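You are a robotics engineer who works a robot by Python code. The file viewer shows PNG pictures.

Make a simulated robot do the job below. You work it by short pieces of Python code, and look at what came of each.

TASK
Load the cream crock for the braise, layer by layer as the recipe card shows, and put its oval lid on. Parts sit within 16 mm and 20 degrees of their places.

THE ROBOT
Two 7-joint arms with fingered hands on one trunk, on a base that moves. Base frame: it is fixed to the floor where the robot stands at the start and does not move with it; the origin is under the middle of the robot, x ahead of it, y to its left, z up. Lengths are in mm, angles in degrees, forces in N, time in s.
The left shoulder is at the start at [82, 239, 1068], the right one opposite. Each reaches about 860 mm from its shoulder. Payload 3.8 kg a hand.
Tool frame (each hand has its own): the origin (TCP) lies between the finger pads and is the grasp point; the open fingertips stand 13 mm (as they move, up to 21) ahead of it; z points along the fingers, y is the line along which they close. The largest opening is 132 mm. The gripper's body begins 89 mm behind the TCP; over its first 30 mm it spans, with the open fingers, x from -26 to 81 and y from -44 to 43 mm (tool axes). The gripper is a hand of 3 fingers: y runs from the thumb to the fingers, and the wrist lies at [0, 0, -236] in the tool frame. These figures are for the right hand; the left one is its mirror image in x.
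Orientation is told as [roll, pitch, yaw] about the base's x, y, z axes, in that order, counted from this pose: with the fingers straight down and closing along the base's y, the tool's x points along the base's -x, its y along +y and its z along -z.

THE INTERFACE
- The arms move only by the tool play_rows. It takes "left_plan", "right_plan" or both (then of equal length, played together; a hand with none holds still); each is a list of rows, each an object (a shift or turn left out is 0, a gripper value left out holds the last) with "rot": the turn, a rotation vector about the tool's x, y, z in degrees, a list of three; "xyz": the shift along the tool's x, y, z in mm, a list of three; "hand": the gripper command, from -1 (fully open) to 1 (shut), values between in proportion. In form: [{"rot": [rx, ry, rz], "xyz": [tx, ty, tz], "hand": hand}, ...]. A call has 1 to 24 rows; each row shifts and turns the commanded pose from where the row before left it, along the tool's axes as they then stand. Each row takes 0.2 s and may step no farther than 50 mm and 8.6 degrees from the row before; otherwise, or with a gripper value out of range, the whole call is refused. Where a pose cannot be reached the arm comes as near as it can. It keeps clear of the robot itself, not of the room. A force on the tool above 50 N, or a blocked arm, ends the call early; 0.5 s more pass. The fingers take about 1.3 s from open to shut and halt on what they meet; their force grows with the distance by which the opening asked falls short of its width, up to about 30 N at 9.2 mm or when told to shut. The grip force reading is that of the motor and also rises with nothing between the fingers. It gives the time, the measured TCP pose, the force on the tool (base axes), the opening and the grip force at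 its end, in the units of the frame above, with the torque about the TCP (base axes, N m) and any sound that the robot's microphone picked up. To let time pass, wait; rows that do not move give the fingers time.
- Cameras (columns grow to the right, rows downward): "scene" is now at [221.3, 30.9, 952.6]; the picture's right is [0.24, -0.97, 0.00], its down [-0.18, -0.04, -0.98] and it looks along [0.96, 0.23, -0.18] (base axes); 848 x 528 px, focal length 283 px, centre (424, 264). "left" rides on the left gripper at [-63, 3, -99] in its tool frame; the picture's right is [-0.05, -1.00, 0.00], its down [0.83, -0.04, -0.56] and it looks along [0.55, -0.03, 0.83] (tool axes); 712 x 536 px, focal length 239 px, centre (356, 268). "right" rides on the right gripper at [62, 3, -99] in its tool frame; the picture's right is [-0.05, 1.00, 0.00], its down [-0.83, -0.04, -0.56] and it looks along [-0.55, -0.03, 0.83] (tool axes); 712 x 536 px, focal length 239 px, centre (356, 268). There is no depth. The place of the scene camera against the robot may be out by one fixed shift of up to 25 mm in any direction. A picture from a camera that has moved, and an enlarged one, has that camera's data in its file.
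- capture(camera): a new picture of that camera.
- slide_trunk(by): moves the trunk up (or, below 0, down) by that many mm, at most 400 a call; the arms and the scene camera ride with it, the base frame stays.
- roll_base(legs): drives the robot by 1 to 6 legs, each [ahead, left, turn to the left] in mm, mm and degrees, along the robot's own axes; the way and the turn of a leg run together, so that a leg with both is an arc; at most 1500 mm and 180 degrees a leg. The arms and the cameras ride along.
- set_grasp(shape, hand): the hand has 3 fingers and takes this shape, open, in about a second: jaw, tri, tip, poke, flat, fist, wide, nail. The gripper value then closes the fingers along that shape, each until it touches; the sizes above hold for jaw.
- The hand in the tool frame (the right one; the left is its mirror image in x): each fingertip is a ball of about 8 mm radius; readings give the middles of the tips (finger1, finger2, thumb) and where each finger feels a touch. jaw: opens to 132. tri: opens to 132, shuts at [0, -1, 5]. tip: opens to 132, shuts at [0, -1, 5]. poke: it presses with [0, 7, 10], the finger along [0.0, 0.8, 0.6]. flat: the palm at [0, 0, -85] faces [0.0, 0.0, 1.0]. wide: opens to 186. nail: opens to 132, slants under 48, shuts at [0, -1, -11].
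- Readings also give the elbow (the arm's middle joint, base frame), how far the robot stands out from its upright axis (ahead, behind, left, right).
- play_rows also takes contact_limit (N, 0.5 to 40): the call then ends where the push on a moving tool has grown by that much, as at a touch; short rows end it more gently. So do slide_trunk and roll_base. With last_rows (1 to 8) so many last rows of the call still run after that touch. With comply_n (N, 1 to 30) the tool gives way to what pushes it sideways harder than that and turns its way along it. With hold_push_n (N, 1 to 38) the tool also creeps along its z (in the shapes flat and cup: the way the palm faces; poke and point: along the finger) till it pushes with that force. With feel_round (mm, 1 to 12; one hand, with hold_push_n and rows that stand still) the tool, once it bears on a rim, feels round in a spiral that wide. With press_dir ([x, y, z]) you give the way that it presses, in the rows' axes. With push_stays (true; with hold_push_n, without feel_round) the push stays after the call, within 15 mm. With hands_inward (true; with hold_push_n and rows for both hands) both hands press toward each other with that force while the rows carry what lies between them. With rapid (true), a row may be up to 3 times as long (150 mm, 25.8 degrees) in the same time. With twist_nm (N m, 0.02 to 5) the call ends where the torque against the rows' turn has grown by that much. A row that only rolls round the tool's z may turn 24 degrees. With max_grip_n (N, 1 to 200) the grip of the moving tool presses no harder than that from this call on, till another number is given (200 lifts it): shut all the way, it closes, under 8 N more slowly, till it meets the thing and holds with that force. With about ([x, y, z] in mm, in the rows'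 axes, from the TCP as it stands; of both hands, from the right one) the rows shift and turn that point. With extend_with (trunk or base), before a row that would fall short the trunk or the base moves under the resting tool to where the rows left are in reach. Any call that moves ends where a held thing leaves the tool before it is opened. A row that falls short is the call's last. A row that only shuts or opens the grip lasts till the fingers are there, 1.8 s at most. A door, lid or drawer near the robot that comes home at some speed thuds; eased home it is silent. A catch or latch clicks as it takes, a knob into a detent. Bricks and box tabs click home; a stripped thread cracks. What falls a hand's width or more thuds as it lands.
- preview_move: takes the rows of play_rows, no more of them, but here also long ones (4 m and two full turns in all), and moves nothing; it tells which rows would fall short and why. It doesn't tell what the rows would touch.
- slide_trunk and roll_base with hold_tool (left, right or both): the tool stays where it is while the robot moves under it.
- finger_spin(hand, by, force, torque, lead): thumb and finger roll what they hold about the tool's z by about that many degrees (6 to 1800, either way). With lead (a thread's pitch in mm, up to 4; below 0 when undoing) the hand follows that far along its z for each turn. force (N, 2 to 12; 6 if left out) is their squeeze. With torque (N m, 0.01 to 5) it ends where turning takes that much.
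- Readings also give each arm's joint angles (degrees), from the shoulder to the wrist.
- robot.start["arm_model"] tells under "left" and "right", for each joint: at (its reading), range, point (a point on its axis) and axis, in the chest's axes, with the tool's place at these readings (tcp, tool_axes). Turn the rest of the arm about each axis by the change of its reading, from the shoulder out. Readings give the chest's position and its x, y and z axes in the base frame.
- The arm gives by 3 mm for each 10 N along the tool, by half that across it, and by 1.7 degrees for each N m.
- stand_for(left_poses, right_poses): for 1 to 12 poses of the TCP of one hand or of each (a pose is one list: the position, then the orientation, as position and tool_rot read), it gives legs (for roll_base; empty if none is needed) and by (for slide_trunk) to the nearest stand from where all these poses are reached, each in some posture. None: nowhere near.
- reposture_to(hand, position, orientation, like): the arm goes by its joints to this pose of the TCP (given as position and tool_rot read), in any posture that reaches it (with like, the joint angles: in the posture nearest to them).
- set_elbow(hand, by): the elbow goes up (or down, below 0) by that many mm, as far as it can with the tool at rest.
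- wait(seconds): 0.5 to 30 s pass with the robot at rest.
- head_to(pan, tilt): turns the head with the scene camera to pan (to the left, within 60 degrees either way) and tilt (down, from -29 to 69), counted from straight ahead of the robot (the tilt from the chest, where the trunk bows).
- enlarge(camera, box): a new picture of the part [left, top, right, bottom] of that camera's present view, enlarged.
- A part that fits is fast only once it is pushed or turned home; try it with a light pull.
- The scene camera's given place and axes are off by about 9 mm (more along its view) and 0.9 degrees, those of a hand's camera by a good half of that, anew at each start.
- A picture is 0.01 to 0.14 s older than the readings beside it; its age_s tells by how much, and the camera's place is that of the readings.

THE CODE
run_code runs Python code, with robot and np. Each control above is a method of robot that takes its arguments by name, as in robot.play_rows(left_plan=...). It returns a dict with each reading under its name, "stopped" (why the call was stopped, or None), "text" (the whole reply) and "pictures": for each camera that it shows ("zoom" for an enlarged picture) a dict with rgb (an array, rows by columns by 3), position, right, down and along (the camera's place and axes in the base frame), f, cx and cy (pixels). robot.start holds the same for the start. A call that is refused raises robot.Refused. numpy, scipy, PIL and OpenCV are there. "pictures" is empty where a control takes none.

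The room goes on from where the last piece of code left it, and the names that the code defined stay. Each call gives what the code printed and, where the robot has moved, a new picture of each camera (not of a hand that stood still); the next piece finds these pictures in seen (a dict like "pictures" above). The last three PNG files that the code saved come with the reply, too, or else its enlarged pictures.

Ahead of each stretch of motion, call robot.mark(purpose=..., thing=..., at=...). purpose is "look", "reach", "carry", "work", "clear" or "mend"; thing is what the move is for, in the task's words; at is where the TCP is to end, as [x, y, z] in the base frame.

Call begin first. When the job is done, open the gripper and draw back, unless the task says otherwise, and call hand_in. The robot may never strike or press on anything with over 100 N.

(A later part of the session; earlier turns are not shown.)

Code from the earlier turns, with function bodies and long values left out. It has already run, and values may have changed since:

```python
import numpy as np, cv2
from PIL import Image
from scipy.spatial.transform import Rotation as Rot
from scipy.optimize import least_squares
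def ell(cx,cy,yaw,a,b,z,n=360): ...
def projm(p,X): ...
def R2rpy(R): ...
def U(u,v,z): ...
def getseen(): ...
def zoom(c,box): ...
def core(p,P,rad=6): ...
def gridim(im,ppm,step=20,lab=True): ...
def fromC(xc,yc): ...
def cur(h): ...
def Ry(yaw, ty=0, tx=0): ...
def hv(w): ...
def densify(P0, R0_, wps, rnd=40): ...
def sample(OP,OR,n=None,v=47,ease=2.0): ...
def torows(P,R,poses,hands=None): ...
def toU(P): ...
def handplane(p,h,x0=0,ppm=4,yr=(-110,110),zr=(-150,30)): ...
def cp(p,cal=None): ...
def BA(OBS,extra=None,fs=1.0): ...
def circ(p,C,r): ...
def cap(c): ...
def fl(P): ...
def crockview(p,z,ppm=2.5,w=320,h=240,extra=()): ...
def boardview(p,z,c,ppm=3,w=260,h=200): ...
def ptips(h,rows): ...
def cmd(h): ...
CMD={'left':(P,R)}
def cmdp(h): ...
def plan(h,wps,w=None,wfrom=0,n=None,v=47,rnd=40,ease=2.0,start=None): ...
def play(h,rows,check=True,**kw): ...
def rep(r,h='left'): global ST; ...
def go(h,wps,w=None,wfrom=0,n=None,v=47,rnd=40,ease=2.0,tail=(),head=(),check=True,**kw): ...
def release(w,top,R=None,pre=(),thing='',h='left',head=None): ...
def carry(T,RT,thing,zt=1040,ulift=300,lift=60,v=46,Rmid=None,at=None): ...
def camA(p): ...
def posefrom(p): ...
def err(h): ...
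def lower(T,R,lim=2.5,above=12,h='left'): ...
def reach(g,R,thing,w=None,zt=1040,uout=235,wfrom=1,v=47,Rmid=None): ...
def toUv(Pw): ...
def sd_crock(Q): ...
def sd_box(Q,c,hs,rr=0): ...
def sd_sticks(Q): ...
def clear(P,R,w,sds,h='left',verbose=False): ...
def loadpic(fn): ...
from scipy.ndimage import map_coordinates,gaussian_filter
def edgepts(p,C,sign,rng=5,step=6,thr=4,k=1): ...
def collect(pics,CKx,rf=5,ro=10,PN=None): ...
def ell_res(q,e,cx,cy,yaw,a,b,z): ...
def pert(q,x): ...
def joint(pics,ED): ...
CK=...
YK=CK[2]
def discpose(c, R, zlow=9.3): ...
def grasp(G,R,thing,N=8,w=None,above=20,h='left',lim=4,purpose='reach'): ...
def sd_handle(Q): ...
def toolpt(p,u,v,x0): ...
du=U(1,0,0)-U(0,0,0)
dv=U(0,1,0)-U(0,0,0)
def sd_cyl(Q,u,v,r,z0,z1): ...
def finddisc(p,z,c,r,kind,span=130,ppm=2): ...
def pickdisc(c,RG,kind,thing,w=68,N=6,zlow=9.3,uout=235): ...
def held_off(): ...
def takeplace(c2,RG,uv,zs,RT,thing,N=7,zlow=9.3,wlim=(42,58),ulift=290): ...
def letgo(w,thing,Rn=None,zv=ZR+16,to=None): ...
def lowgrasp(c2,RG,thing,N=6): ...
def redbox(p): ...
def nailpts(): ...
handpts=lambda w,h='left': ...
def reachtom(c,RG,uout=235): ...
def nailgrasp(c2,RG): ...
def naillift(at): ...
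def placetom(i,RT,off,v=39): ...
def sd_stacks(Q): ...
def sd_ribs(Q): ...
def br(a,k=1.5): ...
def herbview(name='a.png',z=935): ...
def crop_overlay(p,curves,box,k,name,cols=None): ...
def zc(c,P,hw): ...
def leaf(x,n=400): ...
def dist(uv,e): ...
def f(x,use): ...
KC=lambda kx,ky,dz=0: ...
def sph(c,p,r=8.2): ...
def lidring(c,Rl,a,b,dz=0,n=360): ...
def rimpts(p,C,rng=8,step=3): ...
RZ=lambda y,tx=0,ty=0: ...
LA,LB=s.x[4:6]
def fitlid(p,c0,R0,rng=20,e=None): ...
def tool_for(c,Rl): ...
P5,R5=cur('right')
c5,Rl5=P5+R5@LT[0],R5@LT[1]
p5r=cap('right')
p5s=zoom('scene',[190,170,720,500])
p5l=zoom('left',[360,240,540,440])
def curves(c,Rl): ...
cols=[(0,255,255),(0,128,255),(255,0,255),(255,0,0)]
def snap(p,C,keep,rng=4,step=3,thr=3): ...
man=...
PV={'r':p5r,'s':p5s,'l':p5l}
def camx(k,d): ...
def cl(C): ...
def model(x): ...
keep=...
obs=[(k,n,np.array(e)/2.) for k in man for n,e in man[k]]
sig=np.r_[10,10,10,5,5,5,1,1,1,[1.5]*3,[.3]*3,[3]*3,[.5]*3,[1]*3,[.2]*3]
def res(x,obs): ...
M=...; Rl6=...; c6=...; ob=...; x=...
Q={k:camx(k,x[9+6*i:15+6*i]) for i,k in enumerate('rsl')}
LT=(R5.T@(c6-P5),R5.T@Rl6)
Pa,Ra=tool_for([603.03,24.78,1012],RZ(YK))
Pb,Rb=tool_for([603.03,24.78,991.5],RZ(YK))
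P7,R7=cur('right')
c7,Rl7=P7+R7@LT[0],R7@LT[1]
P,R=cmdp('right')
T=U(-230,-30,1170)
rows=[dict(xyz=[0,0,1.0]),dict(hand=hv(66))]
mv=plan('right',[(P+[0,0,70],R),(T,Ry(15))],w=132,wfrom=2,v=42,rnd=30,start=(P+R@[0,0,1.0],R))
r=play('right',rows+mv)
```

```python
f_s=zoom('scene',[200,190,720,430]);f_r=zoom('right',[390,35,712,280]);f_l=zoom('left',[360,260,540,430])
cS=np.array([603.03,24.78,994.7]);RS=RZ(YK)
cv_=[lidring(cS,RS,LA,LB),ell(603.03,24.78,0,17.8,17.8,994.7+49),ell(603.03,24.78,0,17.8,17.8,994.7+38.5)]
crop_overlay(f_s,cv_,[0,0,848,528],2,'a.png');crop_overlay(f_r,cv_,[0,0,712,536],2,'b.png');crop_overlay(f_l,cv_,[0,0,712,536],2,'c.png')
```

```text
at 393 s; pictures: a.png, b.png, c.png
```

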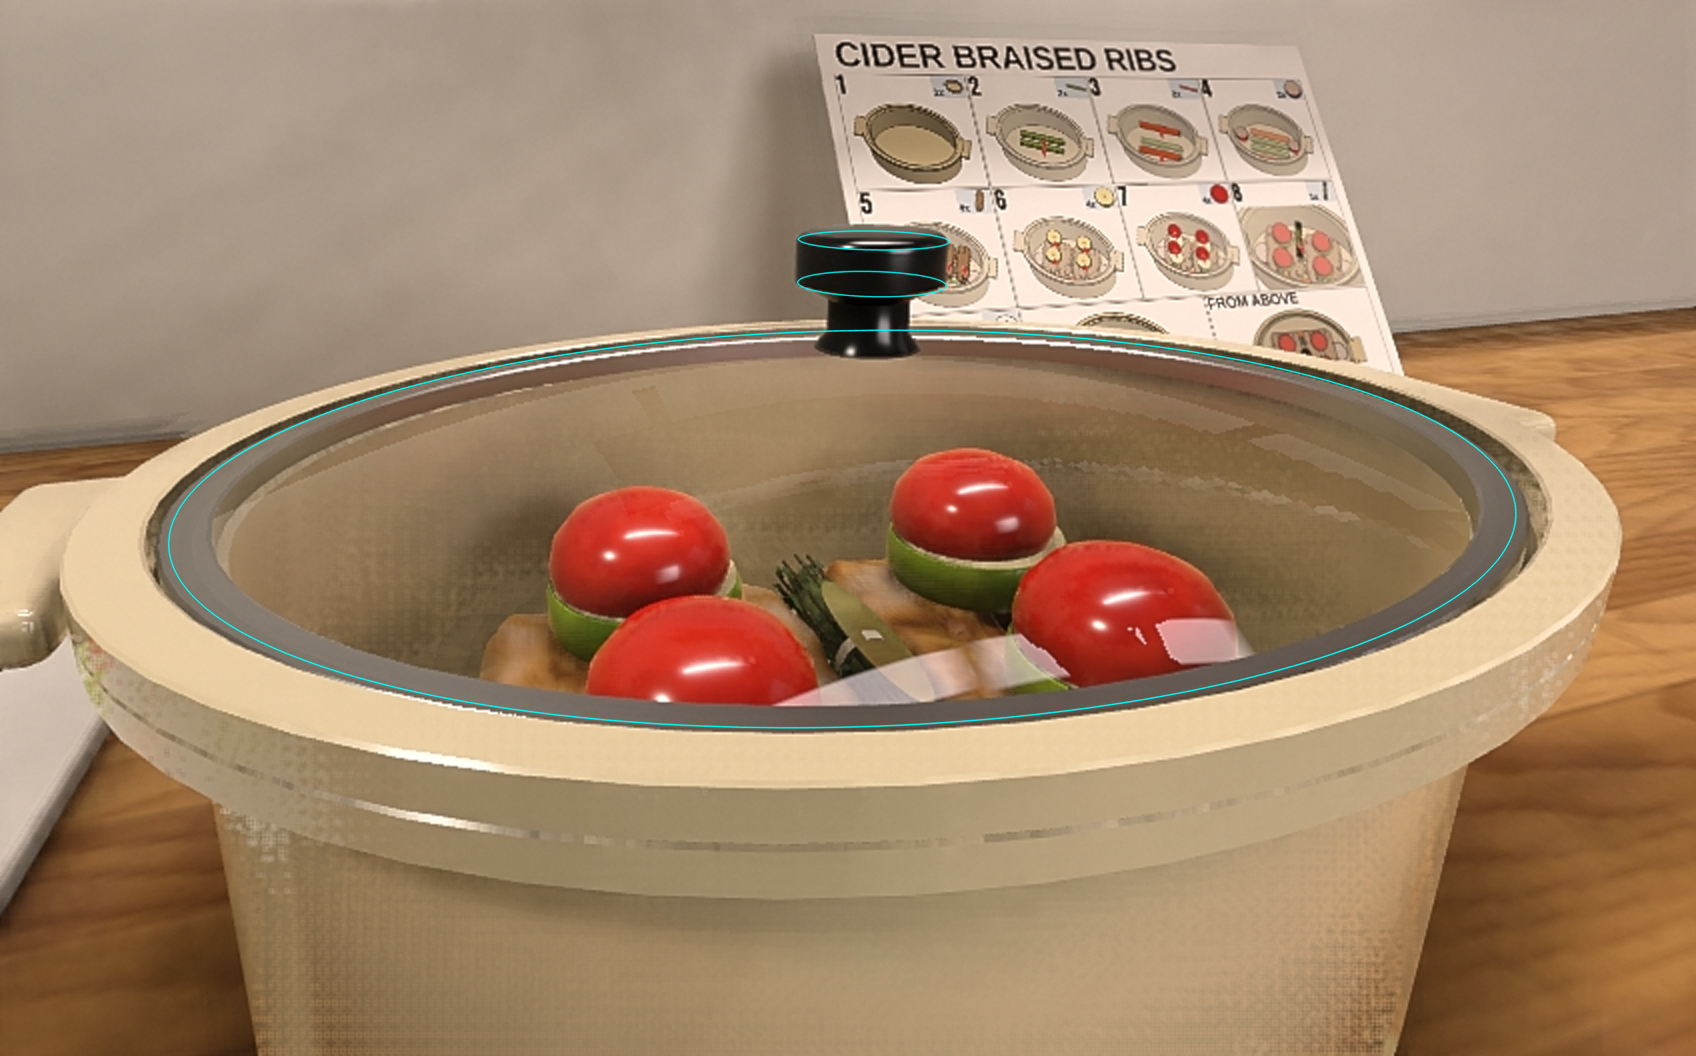

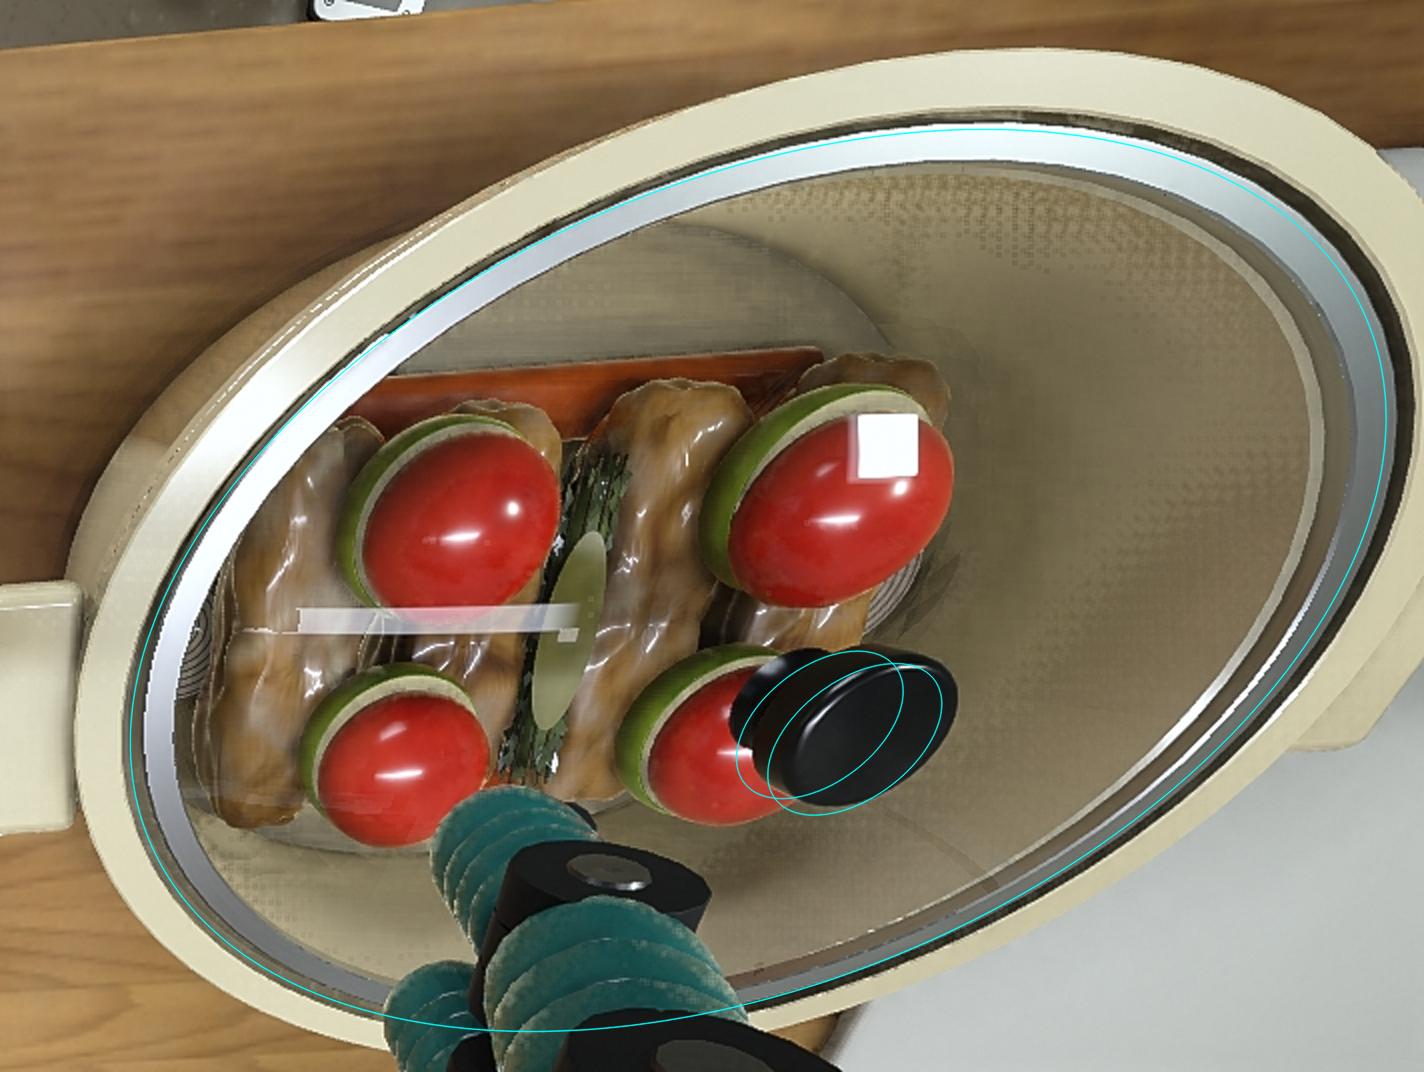

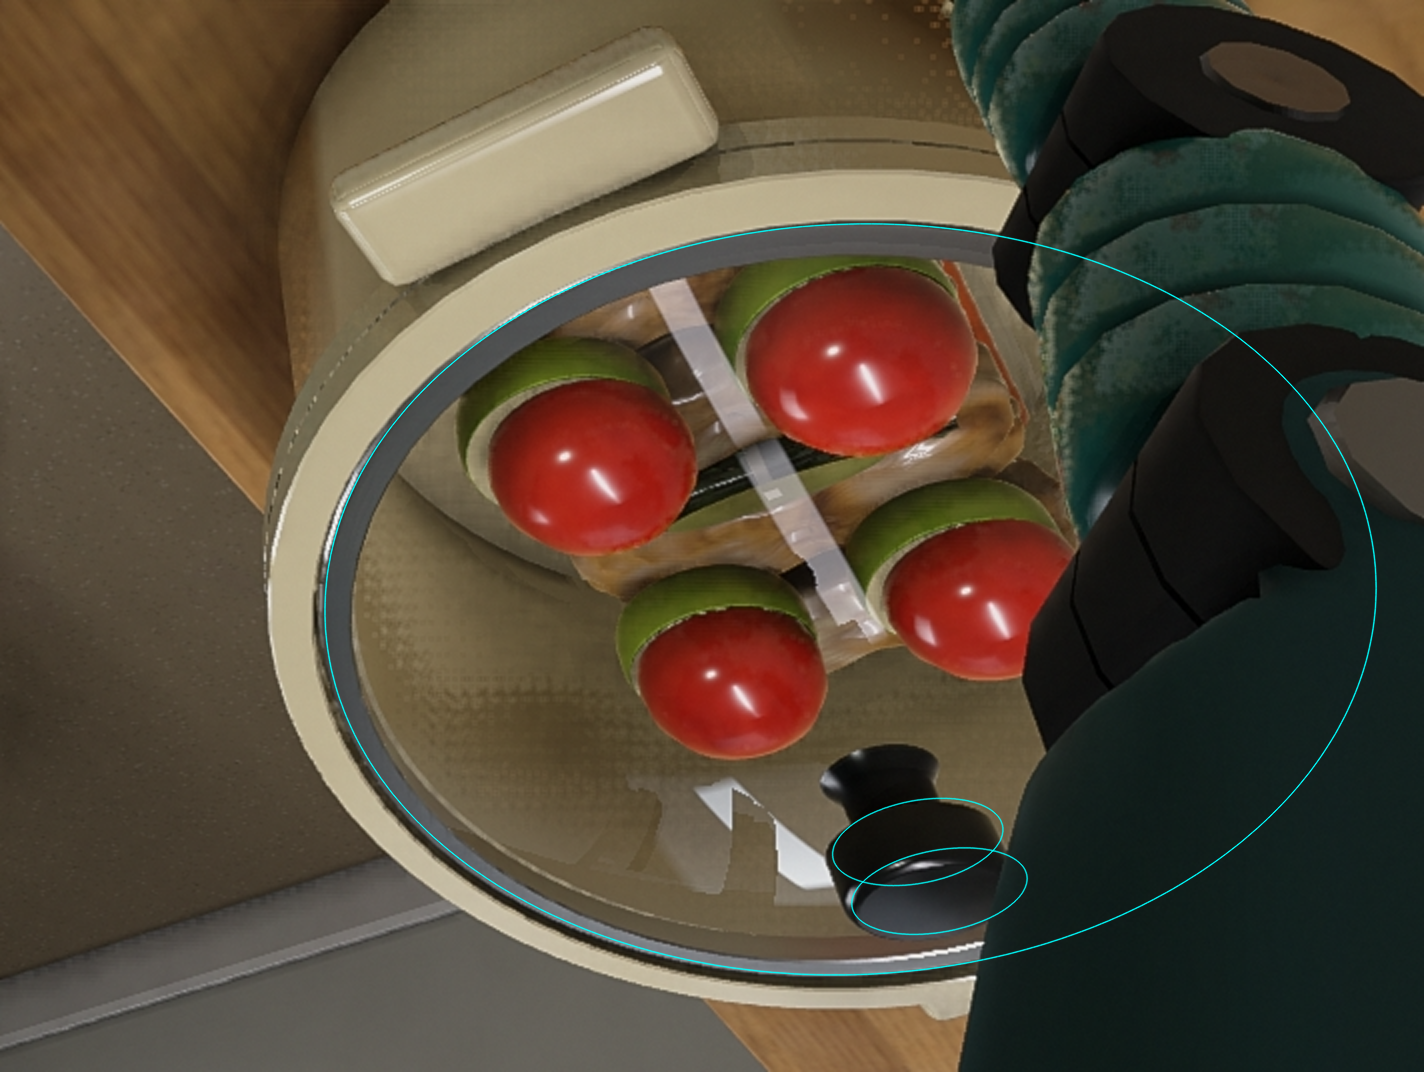

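Request:
hand_in()

```text
Handed in.
```

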